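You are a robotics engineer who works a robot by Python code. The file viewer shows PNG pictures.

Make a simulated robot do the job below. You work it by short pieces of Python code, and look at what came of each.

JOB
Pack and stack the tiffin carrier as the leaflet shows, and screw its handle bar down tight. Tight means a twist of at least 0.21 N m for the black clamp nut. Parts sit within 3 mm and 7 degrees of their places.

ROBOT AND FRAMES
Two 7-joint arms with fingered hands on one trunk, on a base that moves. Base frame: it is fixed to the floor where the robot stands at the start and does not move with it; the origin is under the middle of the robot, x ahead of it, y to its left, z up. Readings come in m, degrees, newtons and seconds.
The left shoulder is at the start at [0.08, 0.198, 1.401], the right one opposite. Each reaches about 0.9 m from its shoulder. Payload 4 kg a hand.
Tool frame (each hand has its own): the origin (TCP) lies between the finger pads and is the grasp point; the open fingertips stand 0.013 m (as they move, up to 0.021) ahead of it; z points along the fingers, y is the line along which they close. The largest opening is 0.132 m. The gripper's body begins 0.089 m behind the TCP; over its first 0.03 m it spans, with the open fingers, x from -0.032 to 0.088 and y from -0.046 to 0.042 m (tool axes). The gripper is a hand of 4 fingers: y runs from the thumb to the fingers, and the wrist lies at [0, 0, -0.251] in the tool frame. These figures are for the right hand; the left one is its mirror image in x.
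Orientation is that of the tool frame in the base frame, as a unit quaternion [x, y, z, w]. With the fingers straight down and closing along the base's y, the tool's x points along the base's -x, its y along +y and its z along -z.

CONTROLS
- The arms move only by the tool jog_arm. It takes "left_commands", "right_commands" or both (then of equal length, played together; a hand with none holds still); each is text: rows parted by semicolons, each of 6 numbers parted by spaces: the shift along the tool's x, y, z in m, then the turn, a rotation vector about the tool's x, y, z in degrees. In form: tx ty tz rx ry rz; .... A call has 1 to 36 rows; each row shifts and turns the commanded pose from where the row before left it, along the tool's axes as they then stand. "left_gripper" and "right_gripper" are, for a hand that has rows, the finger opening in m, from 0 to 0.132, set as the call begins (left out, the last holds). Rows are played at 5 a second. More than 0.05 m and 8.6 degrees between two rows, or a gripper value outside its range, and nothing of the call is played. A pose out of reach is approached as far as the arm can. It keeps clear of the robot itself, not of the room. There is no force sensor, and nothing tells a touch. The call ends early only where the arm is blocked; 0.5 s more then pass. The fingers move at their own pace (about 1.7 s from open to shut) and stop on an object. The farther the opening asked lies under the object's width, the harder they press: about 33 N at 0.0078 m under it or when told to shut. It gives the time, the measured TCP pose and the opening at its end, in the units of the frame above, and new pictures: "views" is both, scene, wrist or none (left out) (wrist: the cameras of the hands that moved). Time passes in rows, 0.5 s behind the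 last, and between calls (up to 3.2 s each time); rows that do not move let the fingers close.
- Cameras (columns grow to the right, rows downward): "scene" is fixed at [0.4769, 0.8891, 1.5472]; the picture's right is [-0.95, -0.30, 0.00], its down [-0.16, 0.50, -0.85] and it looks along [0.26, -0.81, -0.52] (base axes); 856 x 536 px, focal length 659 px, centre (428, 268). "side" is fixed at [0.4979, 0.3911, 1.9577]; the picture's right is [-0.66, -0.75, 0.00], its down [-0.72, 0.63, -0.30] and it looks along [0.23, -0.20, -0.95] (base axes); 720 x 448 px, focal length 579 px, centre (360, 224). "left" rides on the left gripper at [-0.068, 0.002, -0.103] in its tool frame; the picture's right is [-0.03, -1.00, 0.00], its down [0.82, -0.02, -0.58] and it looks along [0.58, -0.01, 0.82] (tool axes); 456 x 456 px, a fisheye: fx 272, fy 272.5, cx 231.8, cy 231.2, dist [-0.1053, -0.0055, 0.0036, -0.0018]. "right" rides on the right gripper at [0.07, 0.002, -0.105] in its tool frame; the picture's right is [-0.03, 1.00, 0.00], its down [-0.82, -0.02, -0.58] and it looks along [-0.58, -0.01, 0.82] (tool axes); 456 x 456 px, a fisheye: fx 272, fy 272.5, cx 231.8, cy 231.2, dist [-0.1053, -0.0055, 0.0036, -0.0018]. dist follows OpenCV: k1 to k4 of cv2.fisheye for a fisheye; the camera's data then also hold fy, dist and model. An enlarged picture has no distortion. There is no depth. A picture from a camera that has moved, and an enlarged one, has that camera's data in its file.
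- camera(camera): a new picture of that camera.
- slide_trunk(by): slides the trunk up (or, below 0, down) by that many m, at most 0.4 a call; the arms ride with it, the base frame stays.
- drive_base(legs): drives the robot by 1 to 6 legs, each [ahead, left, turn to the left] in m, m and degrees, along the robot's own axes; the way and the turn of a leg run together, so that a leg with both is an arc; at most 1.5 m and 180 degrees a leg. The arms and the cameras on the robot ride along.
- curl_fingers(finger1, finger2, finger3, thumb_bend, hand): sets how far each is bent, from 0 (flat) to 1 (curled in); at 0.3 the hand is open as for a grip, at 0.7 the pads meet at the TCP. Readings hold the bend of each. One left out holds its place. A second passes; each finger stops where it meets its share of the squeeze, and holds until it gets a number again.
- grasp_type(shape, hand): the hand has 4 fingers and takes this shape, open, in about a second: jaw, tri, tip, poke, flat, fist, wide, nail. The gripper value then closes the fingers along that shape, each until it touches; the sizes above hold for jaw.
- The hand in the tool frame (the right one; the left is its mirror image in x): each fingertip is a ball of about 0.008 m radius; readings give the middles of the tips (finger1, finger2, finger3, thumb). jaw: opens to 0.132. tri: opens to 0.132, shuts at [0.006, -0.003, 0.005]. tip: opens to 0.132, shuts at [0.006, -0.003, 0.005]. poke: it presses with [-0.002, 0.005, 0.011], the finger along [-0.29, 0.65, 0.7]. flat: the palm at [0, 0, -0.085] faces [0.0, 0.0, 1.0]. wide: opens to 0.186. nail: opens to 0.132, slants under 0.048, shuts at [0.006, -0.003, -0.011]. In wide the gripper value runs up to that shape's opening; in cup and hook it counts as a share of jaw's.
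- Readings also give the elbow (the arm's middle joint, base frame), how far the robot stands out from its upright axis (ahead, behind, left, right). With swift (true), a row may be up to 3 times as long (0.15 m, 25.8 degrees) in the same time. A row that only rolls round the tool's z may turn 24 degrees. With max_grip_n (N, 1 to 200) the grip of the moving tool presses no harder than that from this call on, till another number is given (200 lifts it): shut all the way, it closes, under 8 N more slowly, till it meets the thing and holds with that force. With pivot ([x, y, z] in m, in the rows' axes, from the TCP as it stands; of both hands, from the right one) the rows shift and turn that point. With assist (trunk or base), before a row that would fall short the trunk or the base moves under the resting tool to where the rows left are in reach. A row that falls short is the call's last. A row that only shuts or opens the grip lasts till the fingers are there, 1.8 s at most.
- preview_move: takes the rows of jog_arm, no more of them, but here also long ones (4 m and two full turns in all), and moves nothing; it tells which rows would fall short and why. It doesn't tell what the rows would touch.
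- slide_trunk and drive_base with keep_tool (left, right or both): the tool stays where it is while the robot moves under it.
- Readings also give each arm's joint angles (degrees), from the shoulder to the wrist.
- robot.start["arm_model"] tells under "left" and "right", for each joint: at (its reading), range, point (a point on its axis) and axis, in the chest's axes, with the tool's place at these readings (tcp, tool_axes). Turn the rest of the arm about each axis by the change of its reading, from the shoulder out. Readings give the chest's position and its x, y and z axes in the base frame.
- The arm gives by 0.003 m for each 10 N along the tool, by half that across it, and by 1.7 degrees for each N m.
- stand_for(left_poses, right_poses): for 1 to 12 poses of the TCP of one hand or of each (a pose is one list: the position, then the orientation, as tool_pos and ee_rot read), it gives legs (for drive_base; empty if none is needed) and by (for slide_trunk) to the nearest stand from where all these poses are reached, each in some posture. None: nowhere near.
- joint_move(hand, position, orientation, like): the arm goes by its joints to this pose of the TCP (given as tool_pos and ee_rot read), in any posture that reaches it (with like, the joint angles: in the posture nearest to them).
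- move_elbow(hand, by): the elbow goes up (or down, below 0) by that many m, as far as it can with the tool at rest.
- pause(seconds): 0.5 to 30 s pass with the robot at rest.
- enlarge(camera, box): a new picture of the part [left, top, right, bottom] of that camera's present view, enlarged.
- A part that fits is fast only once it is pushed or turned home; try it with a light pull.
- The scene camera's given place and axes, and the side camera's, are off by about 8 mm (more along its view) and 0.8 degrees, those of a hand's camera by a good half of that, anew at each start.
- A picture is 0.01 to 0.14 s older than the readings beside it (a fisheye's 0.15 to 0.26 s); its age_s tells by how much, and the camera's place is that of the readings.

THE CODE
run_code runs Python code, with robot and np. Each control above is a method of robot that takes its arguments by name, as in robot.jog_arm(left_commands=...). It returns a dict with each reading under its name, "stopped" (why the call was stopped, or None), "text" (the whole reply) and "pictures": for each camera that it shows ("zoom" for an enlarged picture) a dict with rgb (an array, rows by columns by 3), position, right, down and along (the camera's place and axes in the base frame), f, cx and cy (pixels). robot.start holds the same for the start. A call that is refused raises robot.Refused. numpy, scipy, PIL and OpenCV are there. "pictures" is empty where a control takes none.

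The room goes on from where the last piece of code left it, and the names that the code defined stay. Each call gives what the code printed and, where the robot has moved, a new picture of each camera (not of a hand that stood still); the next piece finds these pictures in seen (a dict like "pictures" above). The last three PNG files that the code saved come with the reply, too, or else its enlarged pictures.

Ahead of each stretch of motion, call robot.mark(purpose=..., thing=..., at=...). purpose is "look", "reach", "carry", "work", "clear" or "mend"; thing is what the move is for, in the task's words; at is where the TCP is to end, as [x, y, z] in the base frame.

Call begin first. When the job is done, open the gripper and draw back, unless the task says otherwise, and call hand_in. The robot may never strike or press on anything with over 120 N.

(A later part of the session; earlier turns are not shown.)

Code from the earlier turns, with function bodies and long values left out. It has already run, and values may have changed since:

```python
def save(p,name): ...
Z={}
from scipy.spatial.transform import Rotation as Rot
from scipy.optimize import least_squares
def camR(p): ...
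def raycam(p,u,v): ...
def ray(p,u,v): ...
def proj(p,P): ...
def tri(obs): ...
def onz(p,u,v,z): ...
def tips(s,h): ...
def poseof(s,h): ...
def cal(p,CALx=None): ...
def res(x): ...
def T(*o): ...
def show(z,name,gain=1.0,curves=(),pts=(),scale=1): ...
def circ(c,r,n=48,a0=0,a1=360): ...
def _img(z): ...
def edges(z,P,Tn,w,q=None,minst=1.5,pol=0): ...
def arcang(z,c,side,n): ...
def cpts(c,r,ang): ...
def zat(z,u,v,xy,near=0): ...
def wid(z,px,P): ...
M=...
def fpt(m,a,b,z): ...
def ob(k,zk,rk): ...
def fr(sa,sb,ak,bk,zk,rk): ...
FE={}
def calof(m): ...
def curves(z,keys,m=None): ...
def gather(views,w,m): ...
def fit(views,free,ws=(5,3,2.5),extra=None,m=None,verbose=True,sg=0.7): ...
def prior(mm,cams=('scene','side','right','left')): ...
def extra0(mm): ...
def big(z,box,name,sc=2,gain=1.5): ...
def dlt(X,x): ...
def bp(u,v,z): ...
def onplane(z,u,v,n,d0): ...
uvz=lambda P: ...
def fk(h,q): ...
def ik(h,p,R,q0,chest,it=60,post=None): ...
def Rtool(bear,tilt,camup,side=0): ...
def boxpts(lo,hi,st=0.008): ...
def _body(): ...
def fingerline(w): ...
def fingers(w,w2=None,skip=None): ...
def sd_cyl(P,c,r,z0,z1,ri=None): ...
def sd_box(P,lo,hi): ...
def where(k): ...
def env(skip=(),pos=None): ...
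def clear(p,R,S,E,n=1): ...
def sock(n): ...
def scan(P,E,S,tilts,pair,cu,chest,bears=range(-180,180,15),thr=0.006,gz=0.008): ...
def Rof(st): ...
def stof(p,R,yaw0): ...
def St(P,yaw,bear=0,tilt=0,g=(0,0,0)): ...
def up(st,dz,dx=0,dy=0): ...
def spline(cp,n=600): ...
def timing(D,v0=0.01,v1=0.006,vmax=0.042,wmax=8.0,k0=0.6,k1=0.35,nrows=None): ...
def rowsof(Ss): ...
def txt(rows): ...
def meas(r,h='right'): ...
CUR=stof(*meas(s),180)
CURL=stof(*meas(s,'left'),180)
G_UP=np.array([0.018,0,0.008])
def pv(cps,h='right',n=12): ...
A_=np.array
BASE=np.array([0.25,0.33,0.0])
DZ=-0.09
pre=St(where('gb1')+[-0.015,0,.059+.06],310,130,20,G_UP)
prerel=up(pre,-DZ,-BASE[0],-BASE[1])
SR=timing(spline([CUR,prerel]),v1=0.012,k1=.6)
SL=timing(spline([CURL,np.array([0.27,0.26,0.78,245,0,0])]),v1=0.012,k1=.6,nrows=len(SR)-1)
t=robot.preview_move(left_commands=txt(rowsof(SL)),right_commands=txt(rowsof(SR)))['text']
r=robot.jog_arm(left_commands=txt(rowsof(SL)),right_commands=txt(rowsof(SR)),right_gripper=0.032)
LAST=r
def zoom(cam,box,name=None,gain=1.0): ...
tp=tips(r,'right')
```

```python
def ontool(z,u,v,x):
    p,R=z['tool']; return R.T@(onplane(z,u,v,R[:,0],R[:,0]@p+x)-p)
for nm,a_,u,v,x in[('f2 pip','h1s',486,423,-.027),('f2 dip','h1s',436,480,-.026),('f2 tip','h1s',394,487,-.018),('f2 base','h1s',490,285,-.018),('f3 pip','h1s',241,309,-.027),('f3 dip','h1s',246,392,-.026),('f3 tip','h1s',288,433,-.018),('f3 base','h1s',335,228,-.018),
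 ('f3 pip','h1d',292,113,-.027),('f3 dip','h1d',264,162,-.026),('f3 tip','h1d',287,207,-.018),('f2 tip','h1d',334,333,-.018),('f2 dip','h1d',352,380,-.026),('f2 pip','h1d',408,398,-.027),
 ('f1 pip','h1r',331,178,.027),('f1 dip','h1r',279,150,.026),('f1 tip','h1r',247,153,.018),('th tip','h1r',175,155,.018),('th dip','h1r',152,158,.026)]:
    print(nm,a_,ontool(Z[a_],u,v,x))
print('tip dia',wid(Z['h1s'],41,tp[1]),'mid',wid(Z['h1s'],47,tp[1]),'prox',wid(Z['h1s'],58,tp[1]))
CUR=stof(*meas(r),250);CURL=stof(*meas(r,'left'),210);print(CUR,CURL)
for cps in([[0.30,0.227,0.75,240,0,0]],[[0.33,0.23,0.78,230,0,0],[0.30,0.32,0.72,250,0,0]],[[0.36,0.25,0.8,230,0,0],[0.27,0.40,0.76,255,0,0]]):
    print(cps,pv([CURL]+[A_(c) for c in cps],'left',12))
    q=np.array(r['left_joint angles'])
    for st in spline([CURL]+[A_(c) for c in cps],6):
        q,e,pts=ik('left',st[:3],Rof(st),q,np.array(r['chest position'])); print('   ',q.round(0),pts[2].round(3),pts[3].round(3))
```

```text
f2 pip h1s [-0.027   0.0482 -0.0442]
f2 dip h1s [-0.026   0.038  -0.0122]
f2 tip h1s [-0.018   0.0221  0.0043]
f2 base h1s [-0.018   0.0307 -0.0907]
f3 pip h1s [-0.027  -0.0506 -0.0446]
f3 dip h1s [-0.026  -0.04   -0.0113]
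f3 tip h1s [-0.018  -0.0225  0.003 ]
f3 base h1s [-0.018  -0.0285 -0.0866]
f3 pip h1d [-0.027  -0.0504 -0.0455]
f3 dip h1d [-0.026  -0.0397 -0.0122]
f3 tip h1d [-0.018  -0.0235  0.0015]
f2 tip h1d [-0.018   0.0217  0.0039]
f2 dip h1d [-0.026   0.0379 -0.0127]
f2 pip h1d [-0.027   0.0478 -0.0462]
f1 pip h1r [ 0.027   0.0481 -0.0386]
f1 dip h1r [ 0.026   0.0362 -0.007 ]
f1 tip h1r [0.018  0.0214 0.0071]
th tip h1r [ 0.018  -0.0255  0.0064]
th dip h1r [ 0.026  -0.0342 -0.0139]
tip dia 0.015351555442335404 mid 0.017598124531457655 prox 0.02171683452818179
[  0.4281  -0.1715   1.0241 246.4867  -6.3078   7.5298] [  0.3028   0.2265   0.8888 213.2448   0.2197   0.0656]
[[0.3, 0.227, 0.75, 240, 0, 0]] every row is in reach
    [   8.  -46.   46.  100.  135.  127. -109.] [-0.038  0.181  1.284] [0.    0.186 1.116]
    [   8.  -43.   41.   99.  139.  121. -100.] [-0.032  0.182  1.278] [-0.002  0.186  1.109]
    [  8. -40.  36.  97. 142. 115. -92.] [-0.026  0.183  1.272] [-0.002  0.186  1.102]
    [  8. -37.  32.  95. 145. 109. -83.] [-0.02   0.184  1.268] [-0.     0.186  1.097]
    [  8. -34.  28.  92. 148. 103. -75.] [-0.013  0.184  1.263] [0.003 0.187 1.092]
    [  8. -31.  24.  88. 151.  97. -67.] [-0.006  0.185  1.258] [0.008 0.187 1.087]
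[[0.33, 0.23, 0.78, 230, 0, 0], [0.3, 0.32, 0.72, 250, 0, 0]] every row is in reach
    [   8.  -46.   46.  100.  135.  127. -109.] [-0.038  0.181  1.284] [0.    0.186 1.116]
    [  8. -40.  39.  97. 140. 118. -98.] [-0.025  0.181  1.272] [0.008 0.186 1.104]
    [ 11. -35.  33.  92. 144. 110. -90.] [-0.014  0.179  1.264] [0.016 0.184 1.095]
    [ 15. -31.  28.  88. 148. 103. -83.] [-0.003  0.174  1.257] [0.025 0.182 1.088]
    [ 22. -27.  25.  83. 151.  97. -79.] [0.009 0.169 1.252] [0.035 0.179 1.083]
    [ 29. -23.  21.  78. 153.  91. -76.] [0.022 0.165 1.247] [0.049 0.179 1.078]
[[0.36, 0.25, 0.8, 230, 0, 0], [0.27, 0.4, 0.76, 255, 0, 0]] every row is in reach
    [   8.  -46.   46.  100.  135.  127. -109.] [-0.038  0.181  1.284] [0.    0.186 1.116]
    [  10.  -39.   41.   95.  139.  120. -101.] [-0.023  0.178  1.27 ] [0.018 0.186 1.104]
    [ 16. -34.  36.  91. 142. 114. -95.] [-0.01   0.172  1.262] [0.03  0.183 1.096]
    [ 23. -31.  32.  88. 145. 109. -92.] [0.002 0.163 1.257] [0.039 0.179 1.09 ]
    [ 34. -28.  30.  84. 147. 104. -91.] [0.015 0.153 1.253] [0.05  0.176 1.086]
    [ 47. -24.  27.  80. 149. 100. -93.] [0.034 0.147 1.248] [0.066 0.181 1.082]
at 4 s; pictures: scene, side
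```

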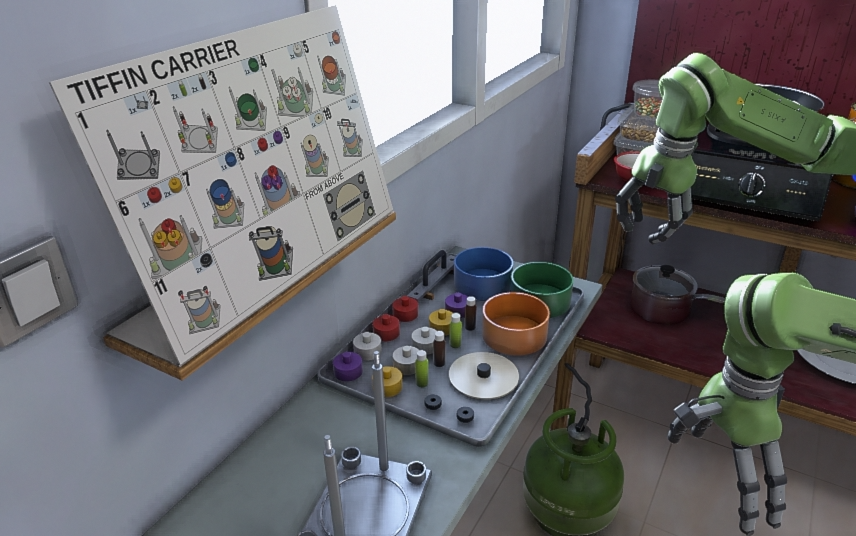

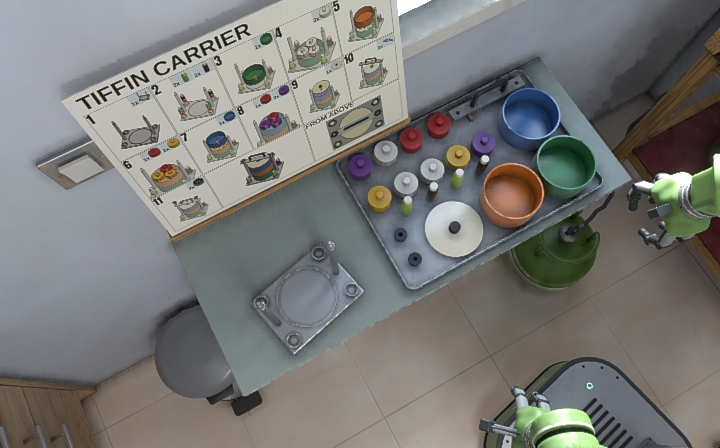

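```python
SL=timing(spline([CURL,A_([0.35,0.235,0.79,230,0,0]),A_([0.30,0.31,0.72,250,0,0])]),v1=0.012,k1=.6)
SR=timing(spline([CUR,prerel]),v1=0.012,k1=.6,nrows=max(11,len(SL)-1)); SL=timing(spline([CURL,A_([0.35,0.235,0.79,230,0,0]),A_([0.30,0.31,0.72,250,0,0])]),v1=0.012,k1=.6,nrows=len(SR)-1)
t=robot.preview_move(left_commands=txt(rowsof(SL)),right_commands=txt(rowsof(SR)))['text']; assert 'short' not in t,t
robot.mark(purpose='reach',thing='green bottle',at=[float(v) for v in pre[:3]])
robot.grasp_type(shape='jaw',hand='right')
r=robot.jog_arm(left_commands=txt(rowsof(SL)),right_commands=txt(rowsof(SR)),right_gripper=0.028); print(r['text']); LAST=r
if not r['stopped']:
    r=robot.drive_base(legs=[[0.25,0.33,0]]); print(r['text']); LAST=r
```

```text
time: 6.0
left_tool_pos: [0.3111, 0.2289, 0.867]
left_ee_rot: [-0.315, 0.949, 0.0, -0.004]
left_gripper_width: 0.1317
left_shape: jaw
left_bend: [0.3, 0.3, 0.3, 0.3]
left_fingertips: [[-0.0176, 0.0741, 0.0057], [0.0178, 0.0746, 0.0053], [0.0183, -0.0742, 0.0052], [-0.0181, -0.0743, 0.0051]]
left_joint angles: [7.6, -44.5, 47.6, 94.4, 138.6, 121.1, -102.4]
left_elbow: [0.0092, 0.1846, 1.1186]
right_tool_pos: [0.4361, -0.1858, 1.0218]
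right_ee_rot: [-0.614, 0.784, -0.097, 0.004]
right_gripper_width: 0.0713
right_shape: jaw
right_bend: [0.52, 0.52, 0.53, 0.46]
right_fingertips: [[0.0177, 0.0382, 0.005], [-0.0172, 0.0383, 0.0044], [-0.018, -0.037, 0.0049], [0.0178, -0.0464, 0.0049]]
right_joint angles: [-8.8, -41.1, 85.4, 69.3, 118.1, 137.2, -32.8]
right_elbow: [0.111, -0.1932, 1.1786]
left joints allow a turn about the tool's z of: [0.0, -280.0]
right joints allow a turn about the tool's z of: [230.0, -140.0]
trunk travel left (down, up): [-0.81, 0.03]
robot x, y, heading: [0.0009, -0.0002, -0.3]
stands out: [0.502, 0.275, 0.311, 0.275]
chest position: [0.0008, 0.0, 1.4021]
chest axes: [[1.0, 0.0, -0.0004], [0.0, 1.0, -0.0001], [0.0004, 0.0001, 1.0]]
stopped in row 4 (left hand): the arm was blocked (arm near the robot's body); the commanded pose is now the measured one
at 6 s; pictures: scene, right, left, side
```

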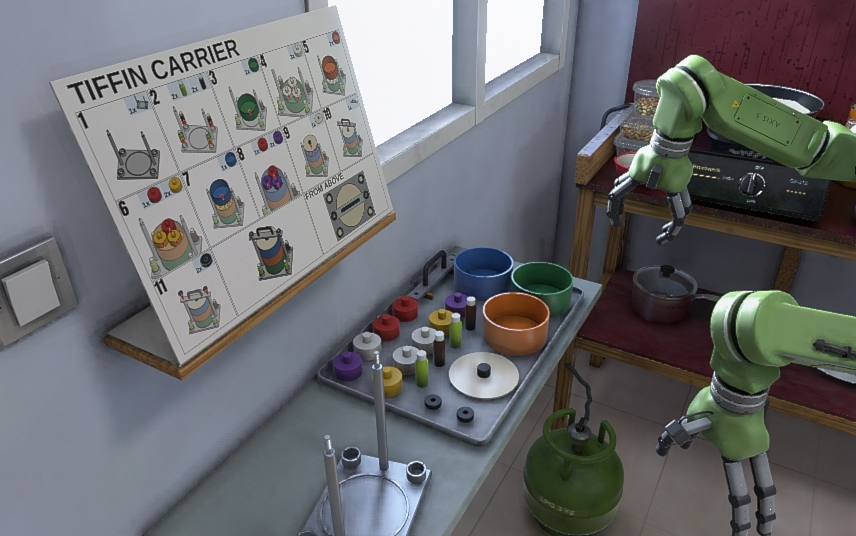

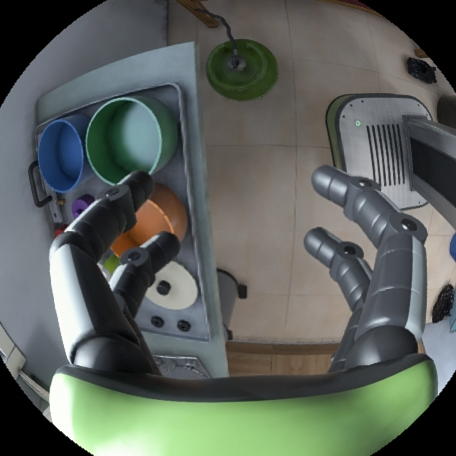

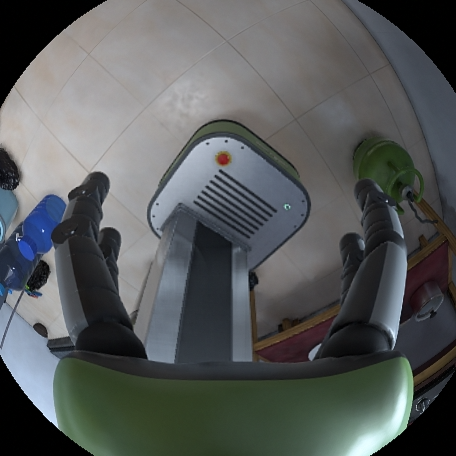

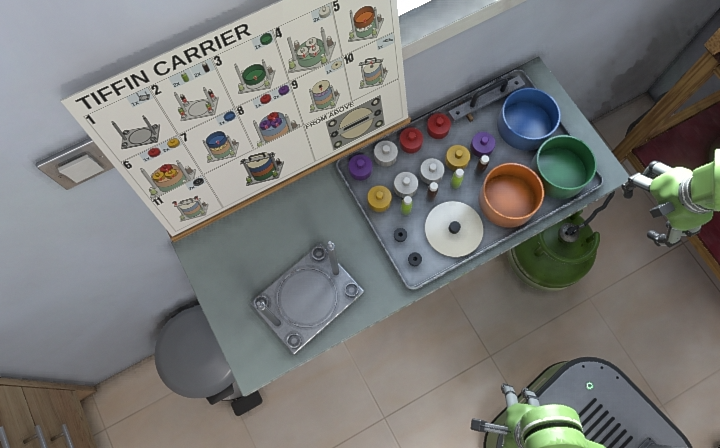

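```python
ch=np.array(LAST['chest position'])
st=A_([0.33,0.47,0.78,255,0,0]); q,e,pts=ik('left',st[:3],Rof(st),[48,8,-5,85,145,110,-110],ch); print(q.round(0),e,pts[2],pts[3])
robot.mark(purpose='clear',thing='left arm out of the way',at=[float(v) for v in st[:3]])
r=robot.joint_move(hand='left',position=[float(v) for v in st[:3]],orientation=[float(v) for v in Rot.from_matrix(Rof(st)).as_quat()],like=[float(v) for v in q]); LAST=r
print(r['stopped'],r['left_tool_pos'],r['left_joint angles'],r['right_tool_pos'],r['right_fingertips'])
if not r['stopped']:
    CUR=stof(*meas(r),260); SR=timing(spline([CUR,prerel]),v1=0.012,k1=.6)
    robot.mark(purpose='reach',thing='green bottle',at=[float(v) for v in pre[:3]])
    r=robot.jog_arm(right_commands=txt(rowsof(SR)),right_gripper=0.028); LAST=r; print(r['stopped'],stof(*meas(r),300)-prerel)
    if not r['stopped']:
        r=robot.drive_base(legs=[[0.25,0.33,0]]); print(r['text']); LAST=r
```

```text
[ 47.   7.  -5.  87. 145. 109. -97.] 6.44367406943682e-05 [0.0942 0.2131 1.2358] [0.1239 0.2454 1.0697]
stopped (right hand): the arm was blocked; the commanded pose is now the measured one [0.3183, 0.2568, 0.8555] [8.7, -41.3, 45.5, 92.5, 134.2, 119.5, -97.9] [0.4368, -0.1857, 1.0215] [[0.018, 0.0222, 0.005], [-0.0176, 0.0214, 0.0042], [-0.0182, -0.0212, 0.0047], [0.0178, -0.0221, 0.0046]]
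at 8 s; pictures: scene, right, left, side
```

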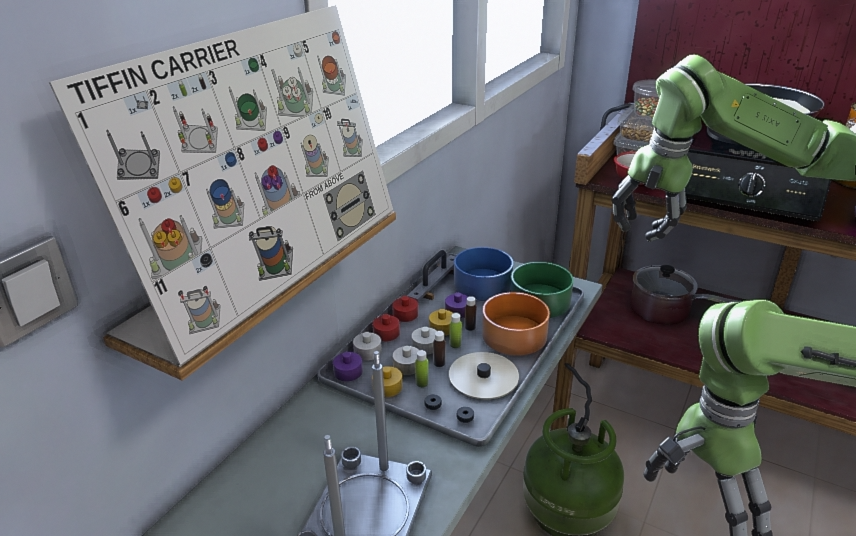

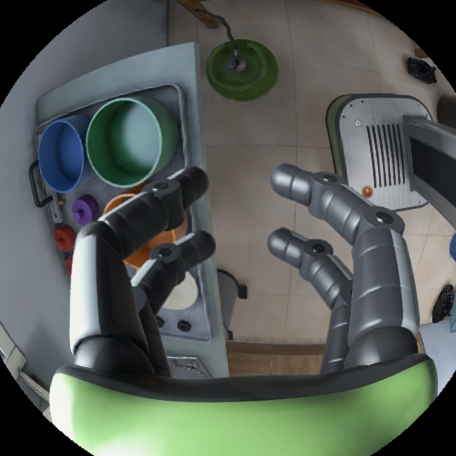

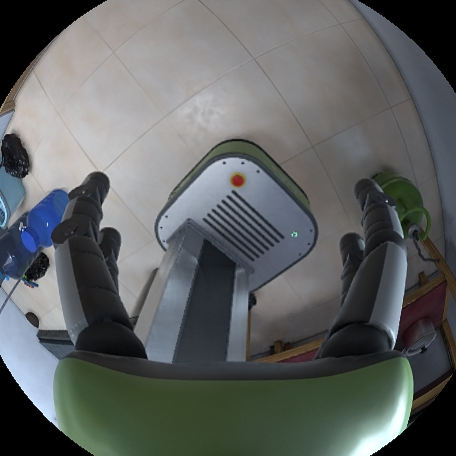

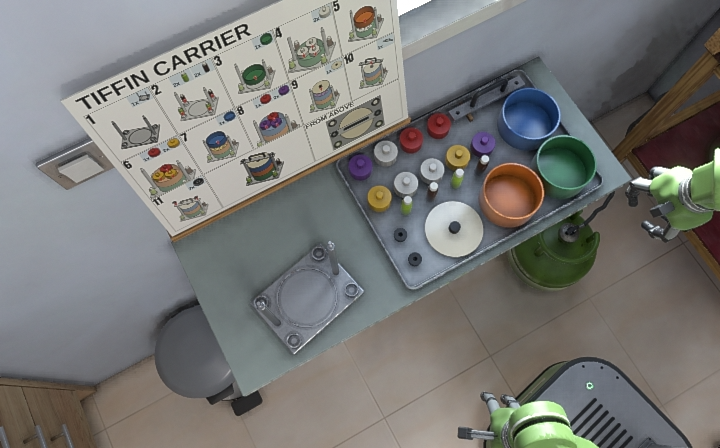

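```python
print(LAST['text'])
ch=np.array(LAST['chest position'])
for q in([-1.6,-55.0,78.7,89.5,119,149,-149],[7.2,-45.7,46.4,100.5,135.1,126.7,-109.0],[7.6,-44.5,47.6,94.4,138.6,121.1,-102.4],LAST['left_joint angles']):
    print(q[:4],fk('left',q)[2][2:4].ravel())
for q in([-10.4,-44.4,90.5,66.1,119.6,136.5,-20.6],LAST['right_joint angles']): print(q[:4],fk('right',q)[2][2:4].ravel())
CURL=stof(*meas(LAST,'left'),220); print(CURL)
```

```text
time: 7.7
left_tool_pos: [0.3183, 0.2568, 0.8555]
left_ee_rot: [-0.359, 0.932, 0.044, 0.009]
left_gripper_width: 0.1317
left_shape: jaw
left_bend: [0.3, 0.3, 0.3, 0.3]
left_fingertips: [[-0.0176, 0.0741, 0.0057], [0.0178, 0.0746, 0.0053], [0.0183, -0.0742, 0.0052], [-0.0181, -0.0743, 0.0051]]
left_joint angles: [8.7, -41.3, 45.5, 92.5, 134.2, 119.5, -97.9]
left_elbow: [0.0175, 0.1865, 1.1044]
right_tool_pos: [0.4368, -0.1857, 1.0215]
right_ee_rot: [-0.614, 0.783, -0.098, 0.003]
right_gripper_width: 0.0291
right_shape: jaw
right_bend: [0.62, 0.62, 0.62, 0.61]
right_fingertips: [[0.018, 0.0222, 0.005], [-0.0176, 0.0214, 0.0042], [-0.0182, -0.0212, 0.0047], [0.0178, -0.0221, 0.0046]]
right_joint angles: [-8.7, -41.8, 87.2, 68.1, 118.3, 136.9, -32.6]
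right_elbow: [0.1127, -0.193, 1.1793]
trunk travel left (down, up): [-0.807, 0.033]
robot x, y, heading: [0.0009, -0.0002, -0.3]
stands out: [0.496, 0.275, 0.337, 0.275]
chest position: [0.001, 0.0004, 1.3972]
chest axes: [[1.0, 0.0, -0.001], [0.0, 1.0, -0.0002], [0.001, 0.0002, 1.0]]
stopped (right hand): the arm was blocked; the commanded pose is now the measured one
[-1.6, -55.0, 78.7, 89.5] [-0.0586  0.2011 -0.0962  0.042   0.1984 -0.2354]
[7.2, -45.7, 46.4, 100.5] [-0.0403  0.1823 -0.1171 -0.0024  0.1871 -0.2846]
[7.6, -44.5, 47.6, 94.4] [-0.0378  0.1817 -0.1196  0.007   0.1878 -0.2854]
[8.7, -41.3, 45.5, 92.5] [-0.0307  0.1806 -0.126   0.0171  0.1879 -0.2908]
[-10.4, -44.4, 90.5, 66.1] [-0.0366 -0.2189 -0.1199  0.107  -0.1925 -0.2103]
[-8.7, -41.8, 87.2, 68.1] [-0.0317 -0.2146 -0.1251  0.1116 -0.1927 -0.2173]
[  0.3183   0.2568   0.8555 222.1327   0.8504  -5.0787]
at 8 s; pictures: none, as the robot has not moved
```

```python
cpl=[CURL,A_([0.325,0.19,0.82,222,0,0]),A_([0.315,0.185,0.69,222,0,0])]
CUR=stof(*meas(LAST),260)
SL=timing(spline(cpl),v1=0.012,k1=.6,vmax=0.03); n=max(11,len(SL)-1)
SR=timing(spline([CUR,prerel]),v1=0.012,k1=.6,nrows=n); SL=timing(spline(cpl),v1=0.012,k1=.6,vmax=0.03,nrows=n)
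t=robot.preview_move(left_commands=txt(rowsof(SL)),right_commands=txt(rowsof(SR)))['text']; assert 'short' not in t,t
robot.mark(purpose='reach',thing='green bottle',at=[float(v) for v in pre[:3]])
r=robot.jog_arm(left_commands=txt(rowsof(SL)),right_commands=txt(rowsof(SR))); print(r['text']); LAST=r
if not r['stopped']:
    print(stof(*meas(r),300)-prerel)
    r=robot.drive_base(legs=[[0.25,0.33,0]]); print(r['text']); LAST=r
```

```text
time: 10.9
left_tool_pos: [0.314, 0.1883, 0.6918]
left_ee_rot: [-0.358, 0.934, 0.001, 0.0]
left_gripper_width: 0.1317
left_shape: jaw
left_bend: [0.3, 0.3, 0.3, 0.3]
left_fingertips: [[-0.0176, 0.0741, 0.0057], [0.0178, 0.0746, 0.0053], [0.0183, -0.0742, 0.0052], [-0.0181, -0.0743, 0.0051]]
left_joint angles: [-2.7, -25.8, 23.7, 73.4, 155.5, 84.5, -69.8]
left_elbow: [0.0375, 0.1987, 1.0742]
right_tool_pos: [0.4773, -0.2522, 1.001]
right_ee_rot: [0.893, -0.417, 0.155, 0.072]
right_gripper_width: 0.0291
right_shape: jaw
right_bend: [0.62, 0.62, 0.62, 0.61]
right_fingertips: [[0.018, 0.0222, 0.005], [-0.0176, 0.0214, 0.0042], [-0.0182, -0.0212, 0.0047], [0.0178, -0.0221, 0.0046]]
right_joint angles: [-1.8, -38.8, 84.8, 62.6, 124.8, 117.9, -81.1]
right_elbow: [0.121, -0.1946, 1.1754]
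left joints allow a turn about the tool's z of: [100.0, -240.0]
right joints allow a turn about the tool's z of: [280.0, -90.0]
trunk travel left (down, up): [-0.807, 0.033]
robot x, y, heading: [0.0009, -0.0002, -0.3]
stands out: [0.534, 0.275, 0.275, 0.302]
chest position: [0.0011, -0.0004, 1.3964]
chest axes: [[1.0, 0.0, -0.001], [0.0, 1.0, 0.0], [0.001, 0.0, 1.0]]
[-0.0015  0.001   0.0009 -0.0619  0.1945 -0.2603]
time: 14.0
left_tool_pos: [0.5709, 0.517, 0.6917]
left_ee_rot: [-0.359, 0.933, 0.0, -0.001]
left_gripper_width: 0.1317
left_shape: jaw
left_bend: [0.3, 0.3, 0.3, 0.3]
left_fingertips: [[-0.0176, 0.0741, 0.0057], [0.0178, 0.0746, 0.0053], [0.0183, -0.0742, 0.0052], [-0.0181, -0.0743, 0.0051]]
left_joint angles: [-2.7, -25.8, 23.7, 73.3, 155.5, 84.5, -69.8]
left_elbow: [0.2914, 0.5299, 1.075]
right_tool_pos: [0.7354, 0.08, 1.0004]
right_ee_rot: [0.893, -0.415, 0.155, 0.072]
right_gripper_width: 0.0291
right_shape: jaw
right_bend: [0.62, 0.62, 0.62, 0.61]
right_fingertips: [[0.018, 0.0222, 0.005], [-0.0176, 0.0214, 0.0042], [-0.0182, -0.0212, 0.0047], [0.0178, -0.0221, 0.0046]]
right_joint angles: [-1.8, -38.7, 84.8, 62.5, 124.8, 117.9, -81.1]
right_elbow: [0.3782, 0.1317, 1.1764]
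trunk travel left (down, up): [-0.806, 0.034]
robot x, y, heading: [0.2545, 0.3267, 0.4]
stands out: [0.535, 0.275, 0.275, 0.301]
chest position: [0.2584, 0.3314, 1.3959]
chest axes: [[1.0, 0.0044, -0.002], [-0.0044, 1.0, -0.001], [0.002, 0.001, 1.0]]
at 14 s; pictures: scene, right, left, side
```

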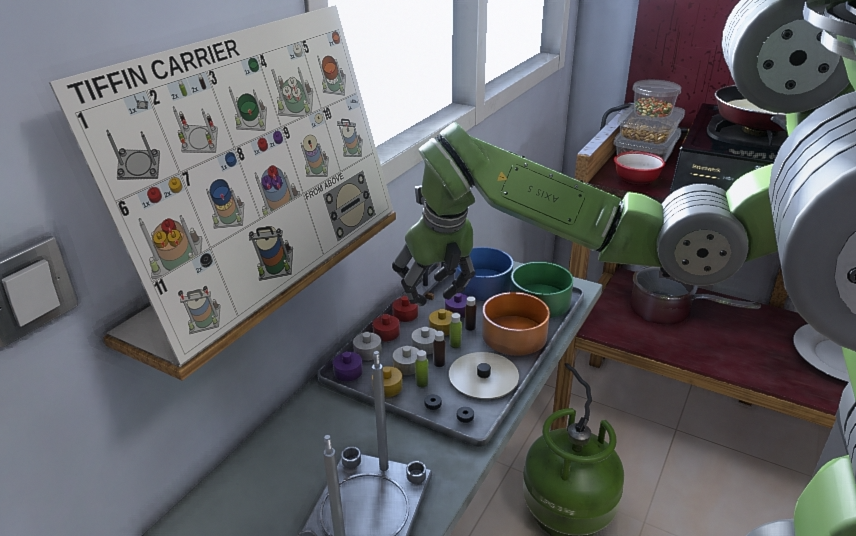

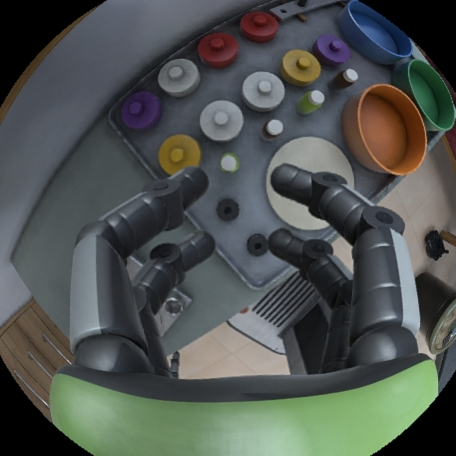

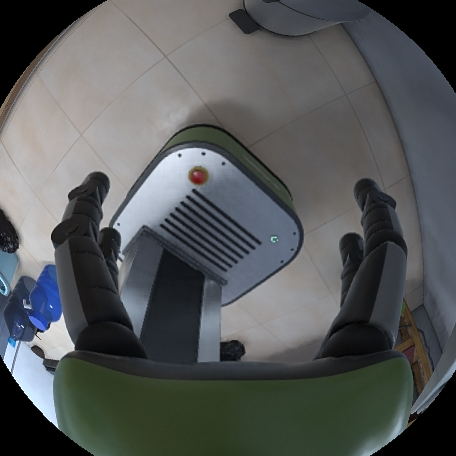

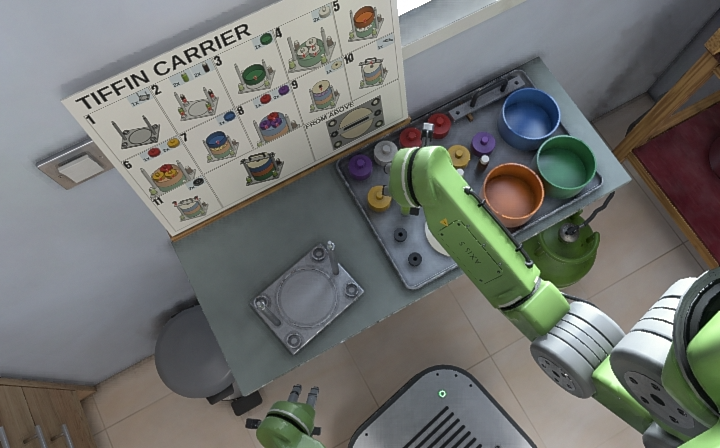

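```python
Z['w1a']=zoom('right',[110,20,290,200],'a.png',1.3)
Z['w1b']=zoom('right',[250,30,430,210])
Z['w1c']=zoom('right',[180,130,330,280])
Z['h2s']=zoom('scene',[370,220,510,330],'b.png',1.5)
robot.mark(purpose='reach',thing='green bottle',at=[0.735,0.08,0.915])
r=robot.slide_trunk(by=-0.085); LAST=r; print(r['text'])
Z['w2a']=zoom('right',[130,20,330,220],'c.png',1.3)
Z['w2b']=zoom('right',[260,20,440,200])
Z['w2c']=zoom('right',[180,150,330,300])
Z['h3s']=zoom('scene',[365,280,505,390])
```

```text
time: 15.6
left_tool_pos: [0.5698, 0.5171, 0.6072]
left_ee_rot: [-0.36, 0.933, 0.001, 0.0]
left_gripper_width: 0.1317
left_shape: jaw
left_bend: [0.3, 0.3, 0.3, 0.3]
left_fingertips: [[-0.0176, 0.0741, 0.0057], [0.0178, 0.0746, 0.0053], [0.0183, -0.0742, 0.0052], [-0.0181, -0.0743, 0.0051]]
left_joint angles: [-2.8, -25.6, 23.5, 73.3, 155.5, 84.5, -69.7]
left_elbow: [0.2929, 0.5262, 0.9897]
right_tool_pos: [0.7331, 0.0782, 0.9161]
right_ee_rot: [0.894, -0.415, 0.155, 0.071]
right_gripper_width: 0.0291
right_shape: jaw
right_bend: [0.62, 0.62, 0.62, 0.61]
right_fingertips: [[0.018, 0.0222, 0.005], [-0.0176, 0.0214, 0.0042], [-0.0182, -0.0212, 0.0047], [0.0178, -0.0221, 0.0046]]
right_joint angles: [-1.8, -38.6, 84.4, 62.8, 124.8, 118.0, -81.2]
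right_elbow: [0.3765, 0.1327, 1.0903]
trunk travel left (down, up): [-0.721, 0.119]
robot x, y, heading: [0.2544, 0.3266, 0.3]
stands out: [0.534, 0.275, 0.275, 0.302]
chest position: [0.2572, 0.3279, 1.3115]
chest axes: [[1.0, 0.0043, -0.0009], [-0.0043, 1.0, 0.0001], [0.0009, -0.0001, 1.0]]
at 16 s; pictures: scene, right, left, side, a.png, b.png, c.png
```

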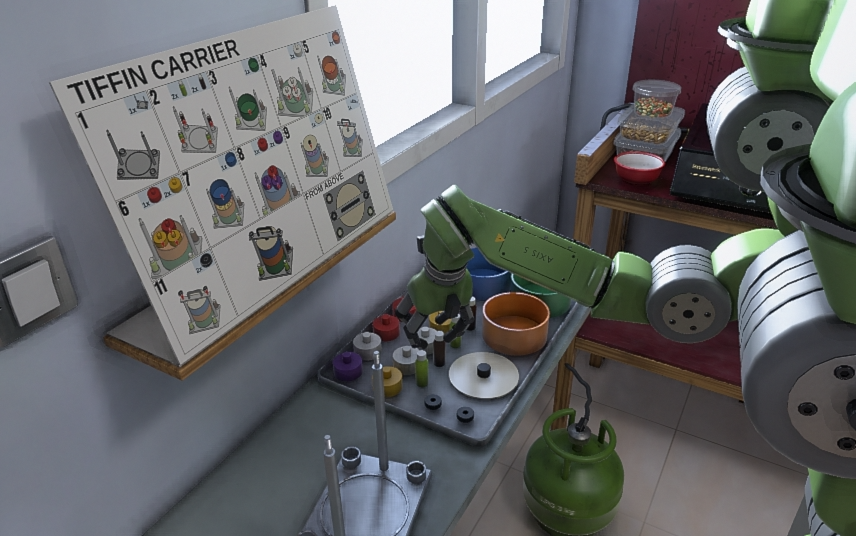

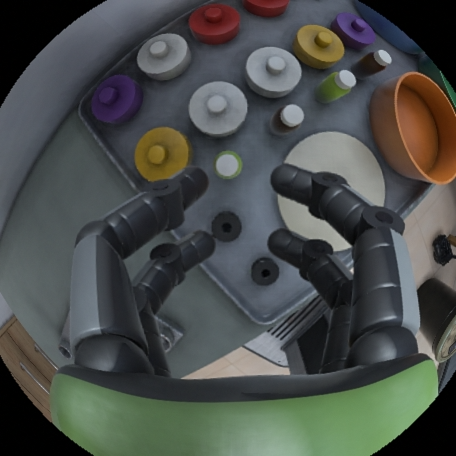

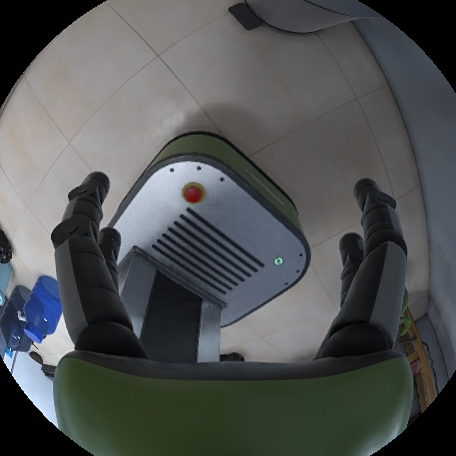

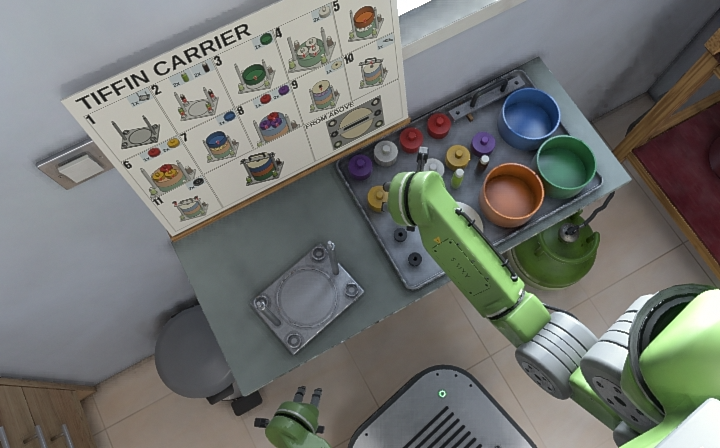

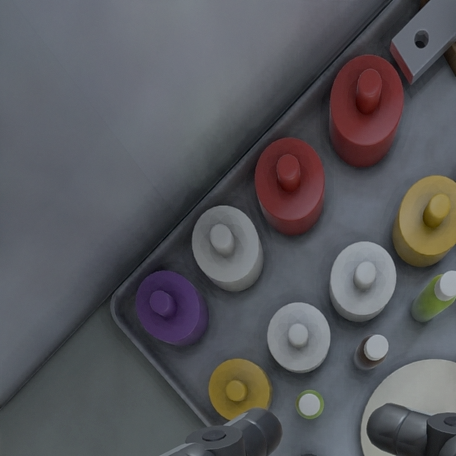

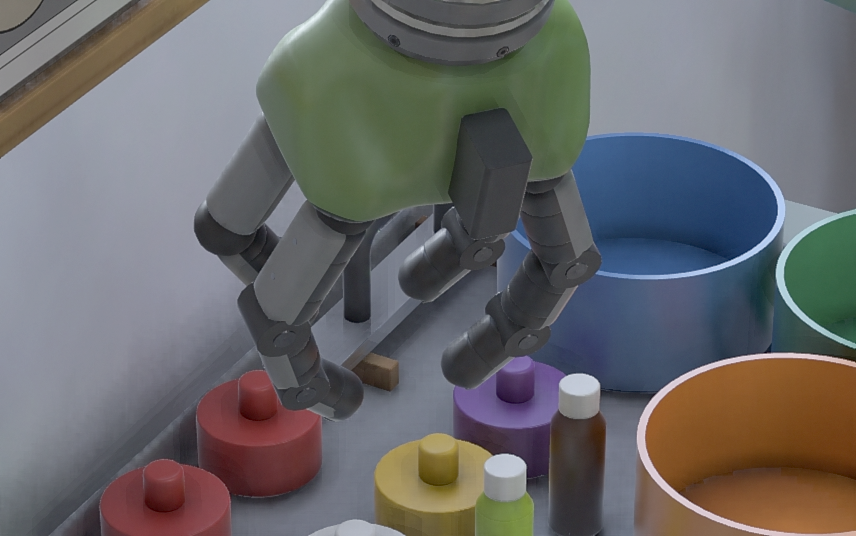

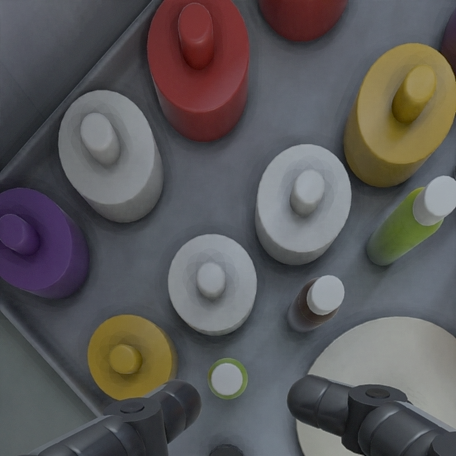

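```python
for k in('r0','h1r','w1a','w1b','w2a','w2c'):
    z=Z[k];p,R=z['tool']; print(k,z['position'],R.T@(z['position']-p),np.degrees(Rot.from_matrix(R.T@camR(z)).as_rotvec()))
print(seen['right']['position'],seen['left']['position'],seen['right']['age_s'])
for k in('h2s','h3s','h1s','h1d'):
    p,R=Z[k]['tool']; print(k,proj(cal(Z[k]),p+Z[k]['tips']@R.T).round(0).tolist())
show(Z['w1a'],'a.png',1.3,curves(Z['w1a'],FE),scale=2);show(Z['w2a'],'b.png',1.3,curves(Z['w2a'],FE),scale=2);show(Z['h3s'],'c.png',1.5)
```

```text
r0 [ 0.3102 -0.0849  1.1574] [ 0.0691  0.0027 -0.1052] [-27.2922 -28.03    88.2796]
h1r [ 0.3873 -0.2205  1.1322] [ 0.0694  0.0015 -0.1046] [-27.2965 -28.1398  88.1563]
w1a [0.7542 0.0559 1.123 ] [ 0.0701  0.0012 -0.1051] [-27.4063 -28.0595  88.2653]
w1b [0.7542 0.0559 1.123 ] [ 0.0701  0.0012 -0.1051] [-27.4063 -28.0595  88.2653]
w2a [0.7525 0.0543 1.0388] [ 0.0702  0.0004 -0.1052] [-27.4088 -28.0185  88.3368]
w2c [0.7525 0.0543 1.0388] [ 0.0702  0.0004 -0.1052] [-27.4088 -28.0185  88.3368]
[0.7525 0.0543 1.0388] [0.6194 0.5632 0.7105] 0.167
h2s [[417.0, 283.0], [457.0, 366.0], [332.0, 399.0], [288.0, 312.0]]
h3s [[450.0, 202.0], [489.0, 286.0], [369.0, 320.0], [327.0, 233.0]]
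h1s [[439.0, 452.0], [392.0, 491.0], [284.0, 437.0], [329.0, 397.0]]
h1d [[433.0, 306.0], [331.0, 335.0], [282.0, 209.0], [382.0, 177.0]]
at 16 s; pictures: a.png, b.png, c.png
```

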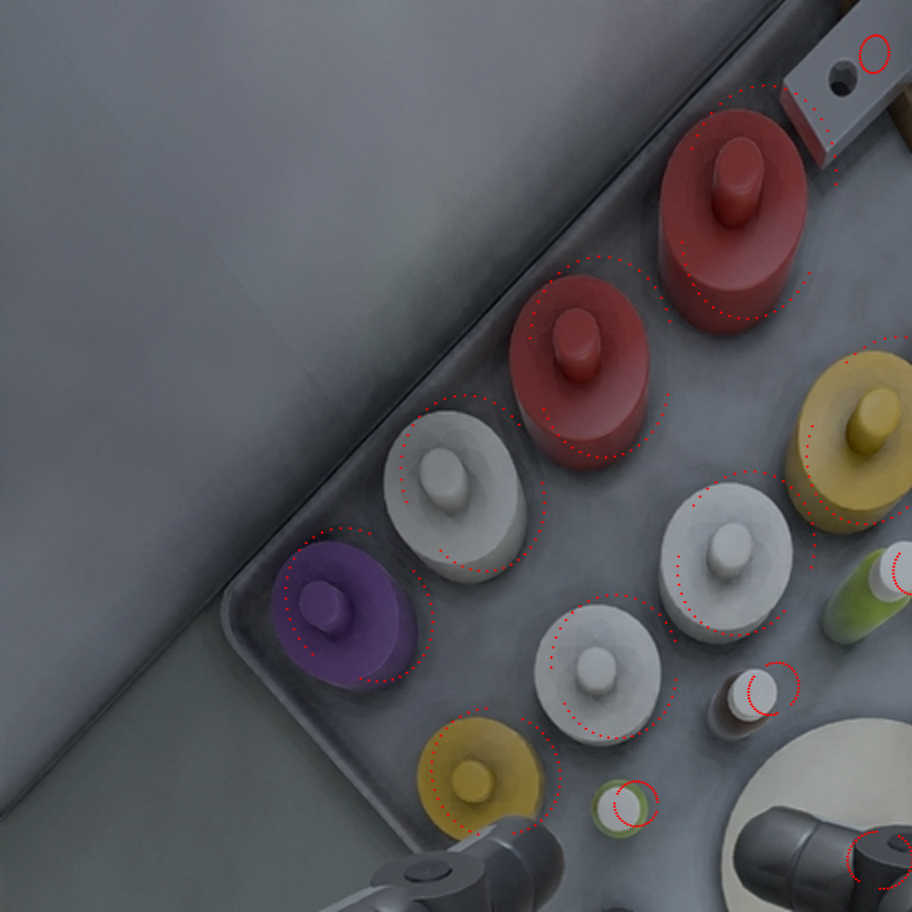

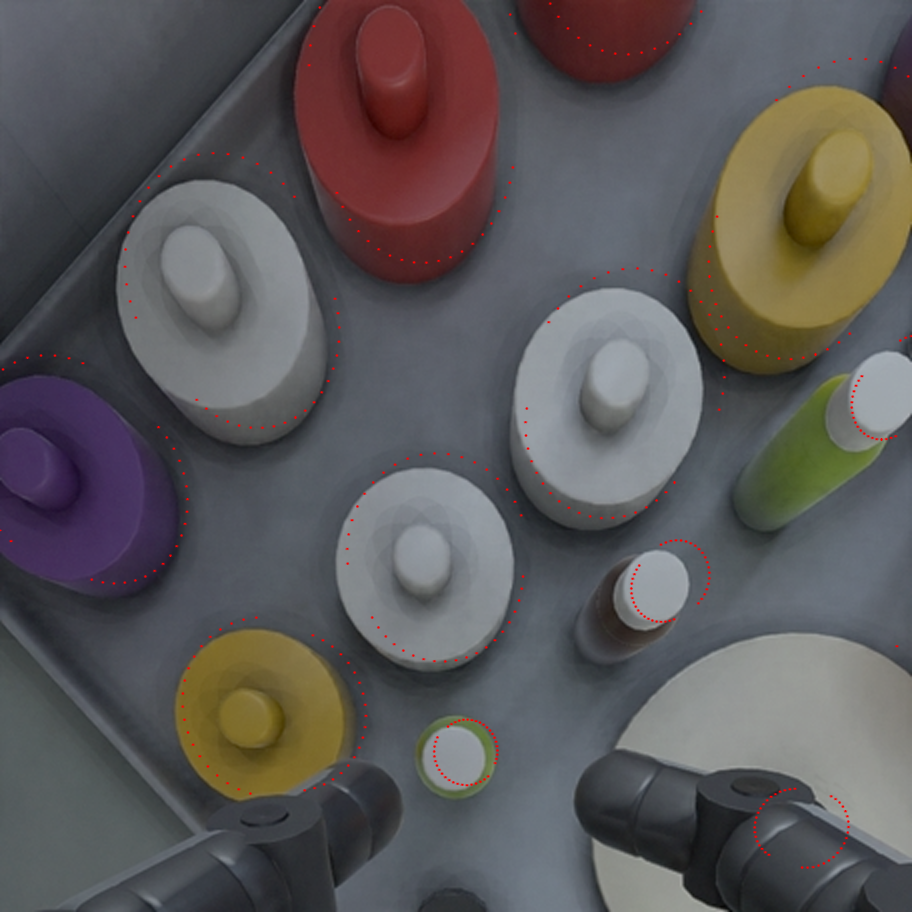

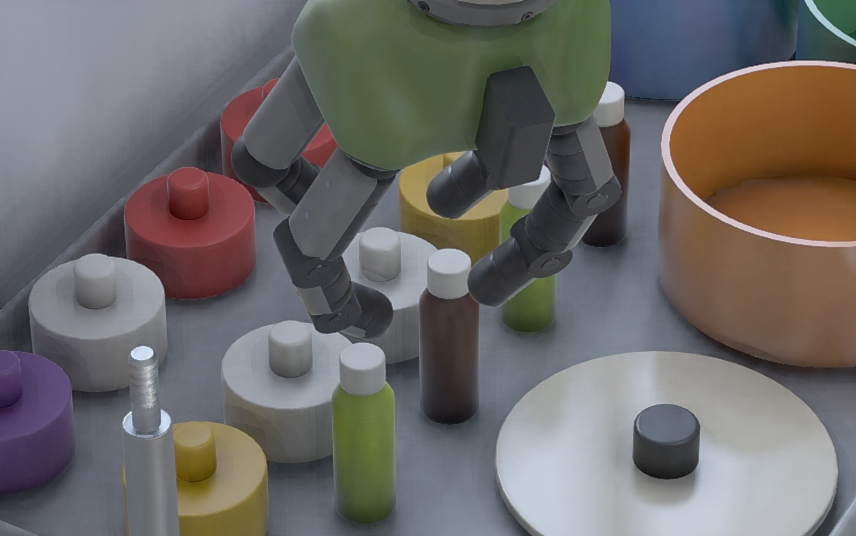

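```python
MOUNT=[]
def addmount(z,tool):
    p,R=tool; MOUNT.append(np.r_[R.T@(z['position']-p),Rot.from_matrix(R.T@camR(z)).as_rotvec()])
for k in('r0','h1r','w1a','w2a'): addmount(Z[k],Z[k]['tool'])
def toolfromcam(z):
    m=np.mean(MOUNT,0); R=camR(z)@Rot.from_rotvec(m[3:]).as_matrix().T; return z['position']-R@m[:3],R
def rv2R(v):
    t=np.sqrt(v@v); Kx=np.array([[0,-v[2],v[1]],[v[2],0,-v[0]],[-v[1],v[0],0]])
    return np.eye(3)+Kx if t<1e-9 else np.eye(3)+np.sin(t)/t*Kx+(1-np.cos(t))/t**2*Kx@Kx
def campose(z,m):
    if '_R' not in z: z['_R']=camR(z)
    c=np.array([m[z['cam']+str(i)] for i in range(6)]); R=z['_R']; p=z['position']+R@c[:3]; R=R@rv2R(c[3:])
    g=z.get('grp')
    if g and g+'0' in m:
        d=np.array([m[g+str(i)] for i in range(6)]); p=p+d[:3]; R=rv2R(d[3:])@R
    return p,R
def cal(z,m=None):
    p,R=campose(z,m or M); q={k:z[k] for k in('f','cx','cy','fy','dist','model') if k in z}; q['position']=p; q['right'],q['down'],q['along']=R.T; return q
def addgrp(g,keys):
    for k in keys: Z[k]['grp']=g
    for i in range(6): M.setdefault(g+str(i),0.0)
EX,EY=np.array([1.,0,0]),np.array([0,1.,0])
def basis(z,k,m,q):
    f=FE[k]; c,r=f[0](m)[:2]; rpx=r*q['f']/max((c-q['position'])@q['along'],0.02); n=int(np.clip(rpx*0.8,20,80))
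    if isinstance(f[1],dict) and 'dir' in f[1]:   # ball outline round a direction
        l=c-q['position']; l/=np.linalg.norm(l); d=f[1]['dir']; e1=d-l*(d@l); e1/=np.linalg.norm(e1); e2=np.cross(-l,e1)
        a=np.radians(np.linspace(-75,75,n//2+4))
    else:
        e1,e2=EX,EY; d=q['position']-c; a0=np.arctan2(d[1],d[0]); side=f[1]
        if isinstance(side,dict): e1,e2=side['ax'];a0=np.arctan2(d@e2,d@e1); side=side['side']
        a=np.linspace(0,2*np.pi,n,endpoint=False) if side=='all' else a0+np.radians(np.linspace(*{'near':(-75,75),'far':(100,260)}.get(side,side),n//2))
    return c,r,np.outer(np.cos(a),e1)+np.outer(np.sin(a),e2),np.outer(-np.sin(a),e1)+np.outer(np.cos(a),e2)
def curves(z,keys,m=None):
    m=m or M;q=cal(z,m);out=[]
    for k in keys:
        c,r,d,t=basis(z,k,m,q)
        if (c-q['position'])@q['along']>0.02: out.append(c+r*d)
    return out
def fit(views,free,ws=(5,3,2.5),extra=None,m=None,verbose=True,sg=0.7,cov=False):
    m=dict(m or M)
    for w in ws:
        D={};fl=[];lab=[]
        for a,keys in views.items():
            z=Z[a];q=cal(z,m);L=[]
            for k in keys:
                c,r,d,t=basis(z,k,m,q)
                if (c-q['position'])@q['along']<0.02: continue
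                i,e,n,st=edges(z,c+r*d,t,w,q,pol=FE[k][2])
                if len(i)>=5:
                    if k not in fl: fl.append(k)
                    L.append((np.full(len(i),fl.index(k)),d[i],e,n)); lab.append((a,k,len(i)))
            if L: D[a]=[np.concatenate(x) for x in zip(*L)]
        x0=np.array([m[k] for k in free])
        def f(x,raw=False):
            mm=dict(m); mm.update(zip(free,x)); F=np.array([np.r_[FE[k][0](mm)[:2]] for k in fl]); r=[]
            for a,(ii,d,e,n) in D.items():
                z=Z[a];p,R=campose(z,mm); c=(F[ii,:3]+F[ii,3:]*d-p)@R
                r.append((z['f']*c[:,0]/c[:,2]+z['cx']-e[:,0])*n[:,0]+(z['f']*c[:,1]/c[:,2]+z['cy']-e[:,1])*n[:,1])
            r=np.concatenate(r)
            return r if raw else np.concatenate([r/sg*0.5,extra(mm) if extra else [],(x-x0)/0.03])
        x=x0.copy(); N=sum(l[2] for l in lab)
        for it in range(3):
            r0=f(x); J=np.stack([(f(x+1e-6*e)-r0)/1e-6 for e in np.eye(len(x))],1); dx=np.zeros(len(x))
            for _ in range(12):
                rr=r0+J@dx; W=np.ones(len(rr)); W[:N]=1/(1+(rr[:N]*2)**2); Hh=J.T@(J*W[:,None]); dx=-np.linalg.solve(Hh,J.T@(W*r0))
            x=x+dx
            if np.abs(dx).max()<1e-4: break
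        m.update(zip(free,x))
    allr=f(x,True); o=np.r_[0,np.cumsum([l[2] for l in lab])]
    if verbose: print('n',len(allr),'median',np.median(np.abs(allr)).round(2),'inl',(np.abs(allr)<1).mean().round(2))
    m['_sd']=dict(zip(free,np.sqrt(np.diag(np.linalg.inv(Hh)))))
    return m,[(l[0],l[1],l[2],round(float(np.median(np.abs(allr[a:b]))),2)) for l,a,b in zip(lab,o[:-1],o[1:])]
M.update(tip_r=0.0077,tip_z=0.005,tip_dy=0.0)
def addtips(tag,tool,ytip,which=(0,1,2,3)):
    p,R=tool; ks=[]
    for i in which:
        sx,sy=((1,1),(-1,1),(-1,-1),(1,-1))[i]; k=f'{tag}.t{i}'
        FE[k]=((lambda m,sx=sx,sy=sy:(p+R@np.array([sx*0.018,sy*(ytip+m['tip_dy']),m['tip_z']]),m['tip_r'])),{'dir':R@np.array([0,-sy*.66,.75])},0); ks.append(k)
    return ks
WORLD=[k for k in FE]
# cups seen from nearly above show the whole top edge
addgrp('gw1',['w1a','w1b','w1c']); addgrp('gw2',['w2a','w2b','w2c']); addgrp('gh1',['h1r']);addgrp('g0',['r0'])
t2=addtips('t2',toolfromcam(Z['w2a']),0.0218); t1=addtips('t1',toolfromcam(Z['h1r']),0.0231)
# coarse start from picked points
pk=[('w2a','gb1','cap_z',454/2,758/2),('w2a','bb1','cap_z',659/2,586/2),('w2a','gb2','cap_z',886/2,392/2),('w2a','yellow1','cup_z',262/2,716/2),('w2a','white1','cup_z',425/2,562/2),('w2a','white3','cup_z',214/2,296/2),('w2a','white2','cup_z',609/2,396/2),
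('w1a','gb1','cap_z',619/2,809/2),('w1a','bb1','cap_z',754/2,693/2),('w1a','hole1','bar_z',843/2,78/2),('w1a','purple1','cup_z',335/2,611/2),('w1a','red2','cup_z',733/2,200/2),('w1a','yellow1','cup_z',478/2,780/2)]
fr_=[f'{g}{i}' for g in('gw1','gw2') for i in range(6)]
def f_(x):
    mm=dict(M);mm.update(zip(fr_,x)); return np.r_[np.concatenate([proj(cal(Z[a],mm),[mm[k+'_x'],mm[k+'_y'],mm[zk]])[0]-(u,v) for a,k,zk,u,v in pk]),x/0.02]
so=least_squares(f_,np.zeros(12)); M.update(zip(fr_,so.x)); print(so.x,np.abs(so.fun).max())
V2={k:WORLD for k in('w1a','w1b','w1c','w2a','w2b','w2c')}
m,rep=fit(V2,fr_); M.update(m); print([round(M[k],4) for k in fr_])
show(Z['w2c'],'a.png',1.3,curves(Z['w2c'],WORLD+t2),scale=2);show(Z['w2a'],'b.png',1.3,curves(Z['w2a'],WORLD+t2),scale=2);show(Z['h3s'],'c.png',1.5,curves(Z['h3s'],t2))
```

```text
[-0.0024 -0.0019  0.0037 -0.0125  0.006  -0.0073 -0.0013 -0.0019  0.0038 -0.0047  0.0012 -0.0074] 1.7380161842021948
n 1756 median 0.14 inl 0.91
[np.float64(-0.0053), np.float64(-0.0022), np.float64(0.002), np.float64(-0.0129), np.float64(-0.0052), np.float64(-0.0082), np.float64(-0.0026), np.float64(-0.0006), np.float64(0.0026), np.float64(-0.0146), np.float64(-0.0056), np.float64(-0.0076)]
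at 16 s; pictures: a.png, b.png, c.png
```

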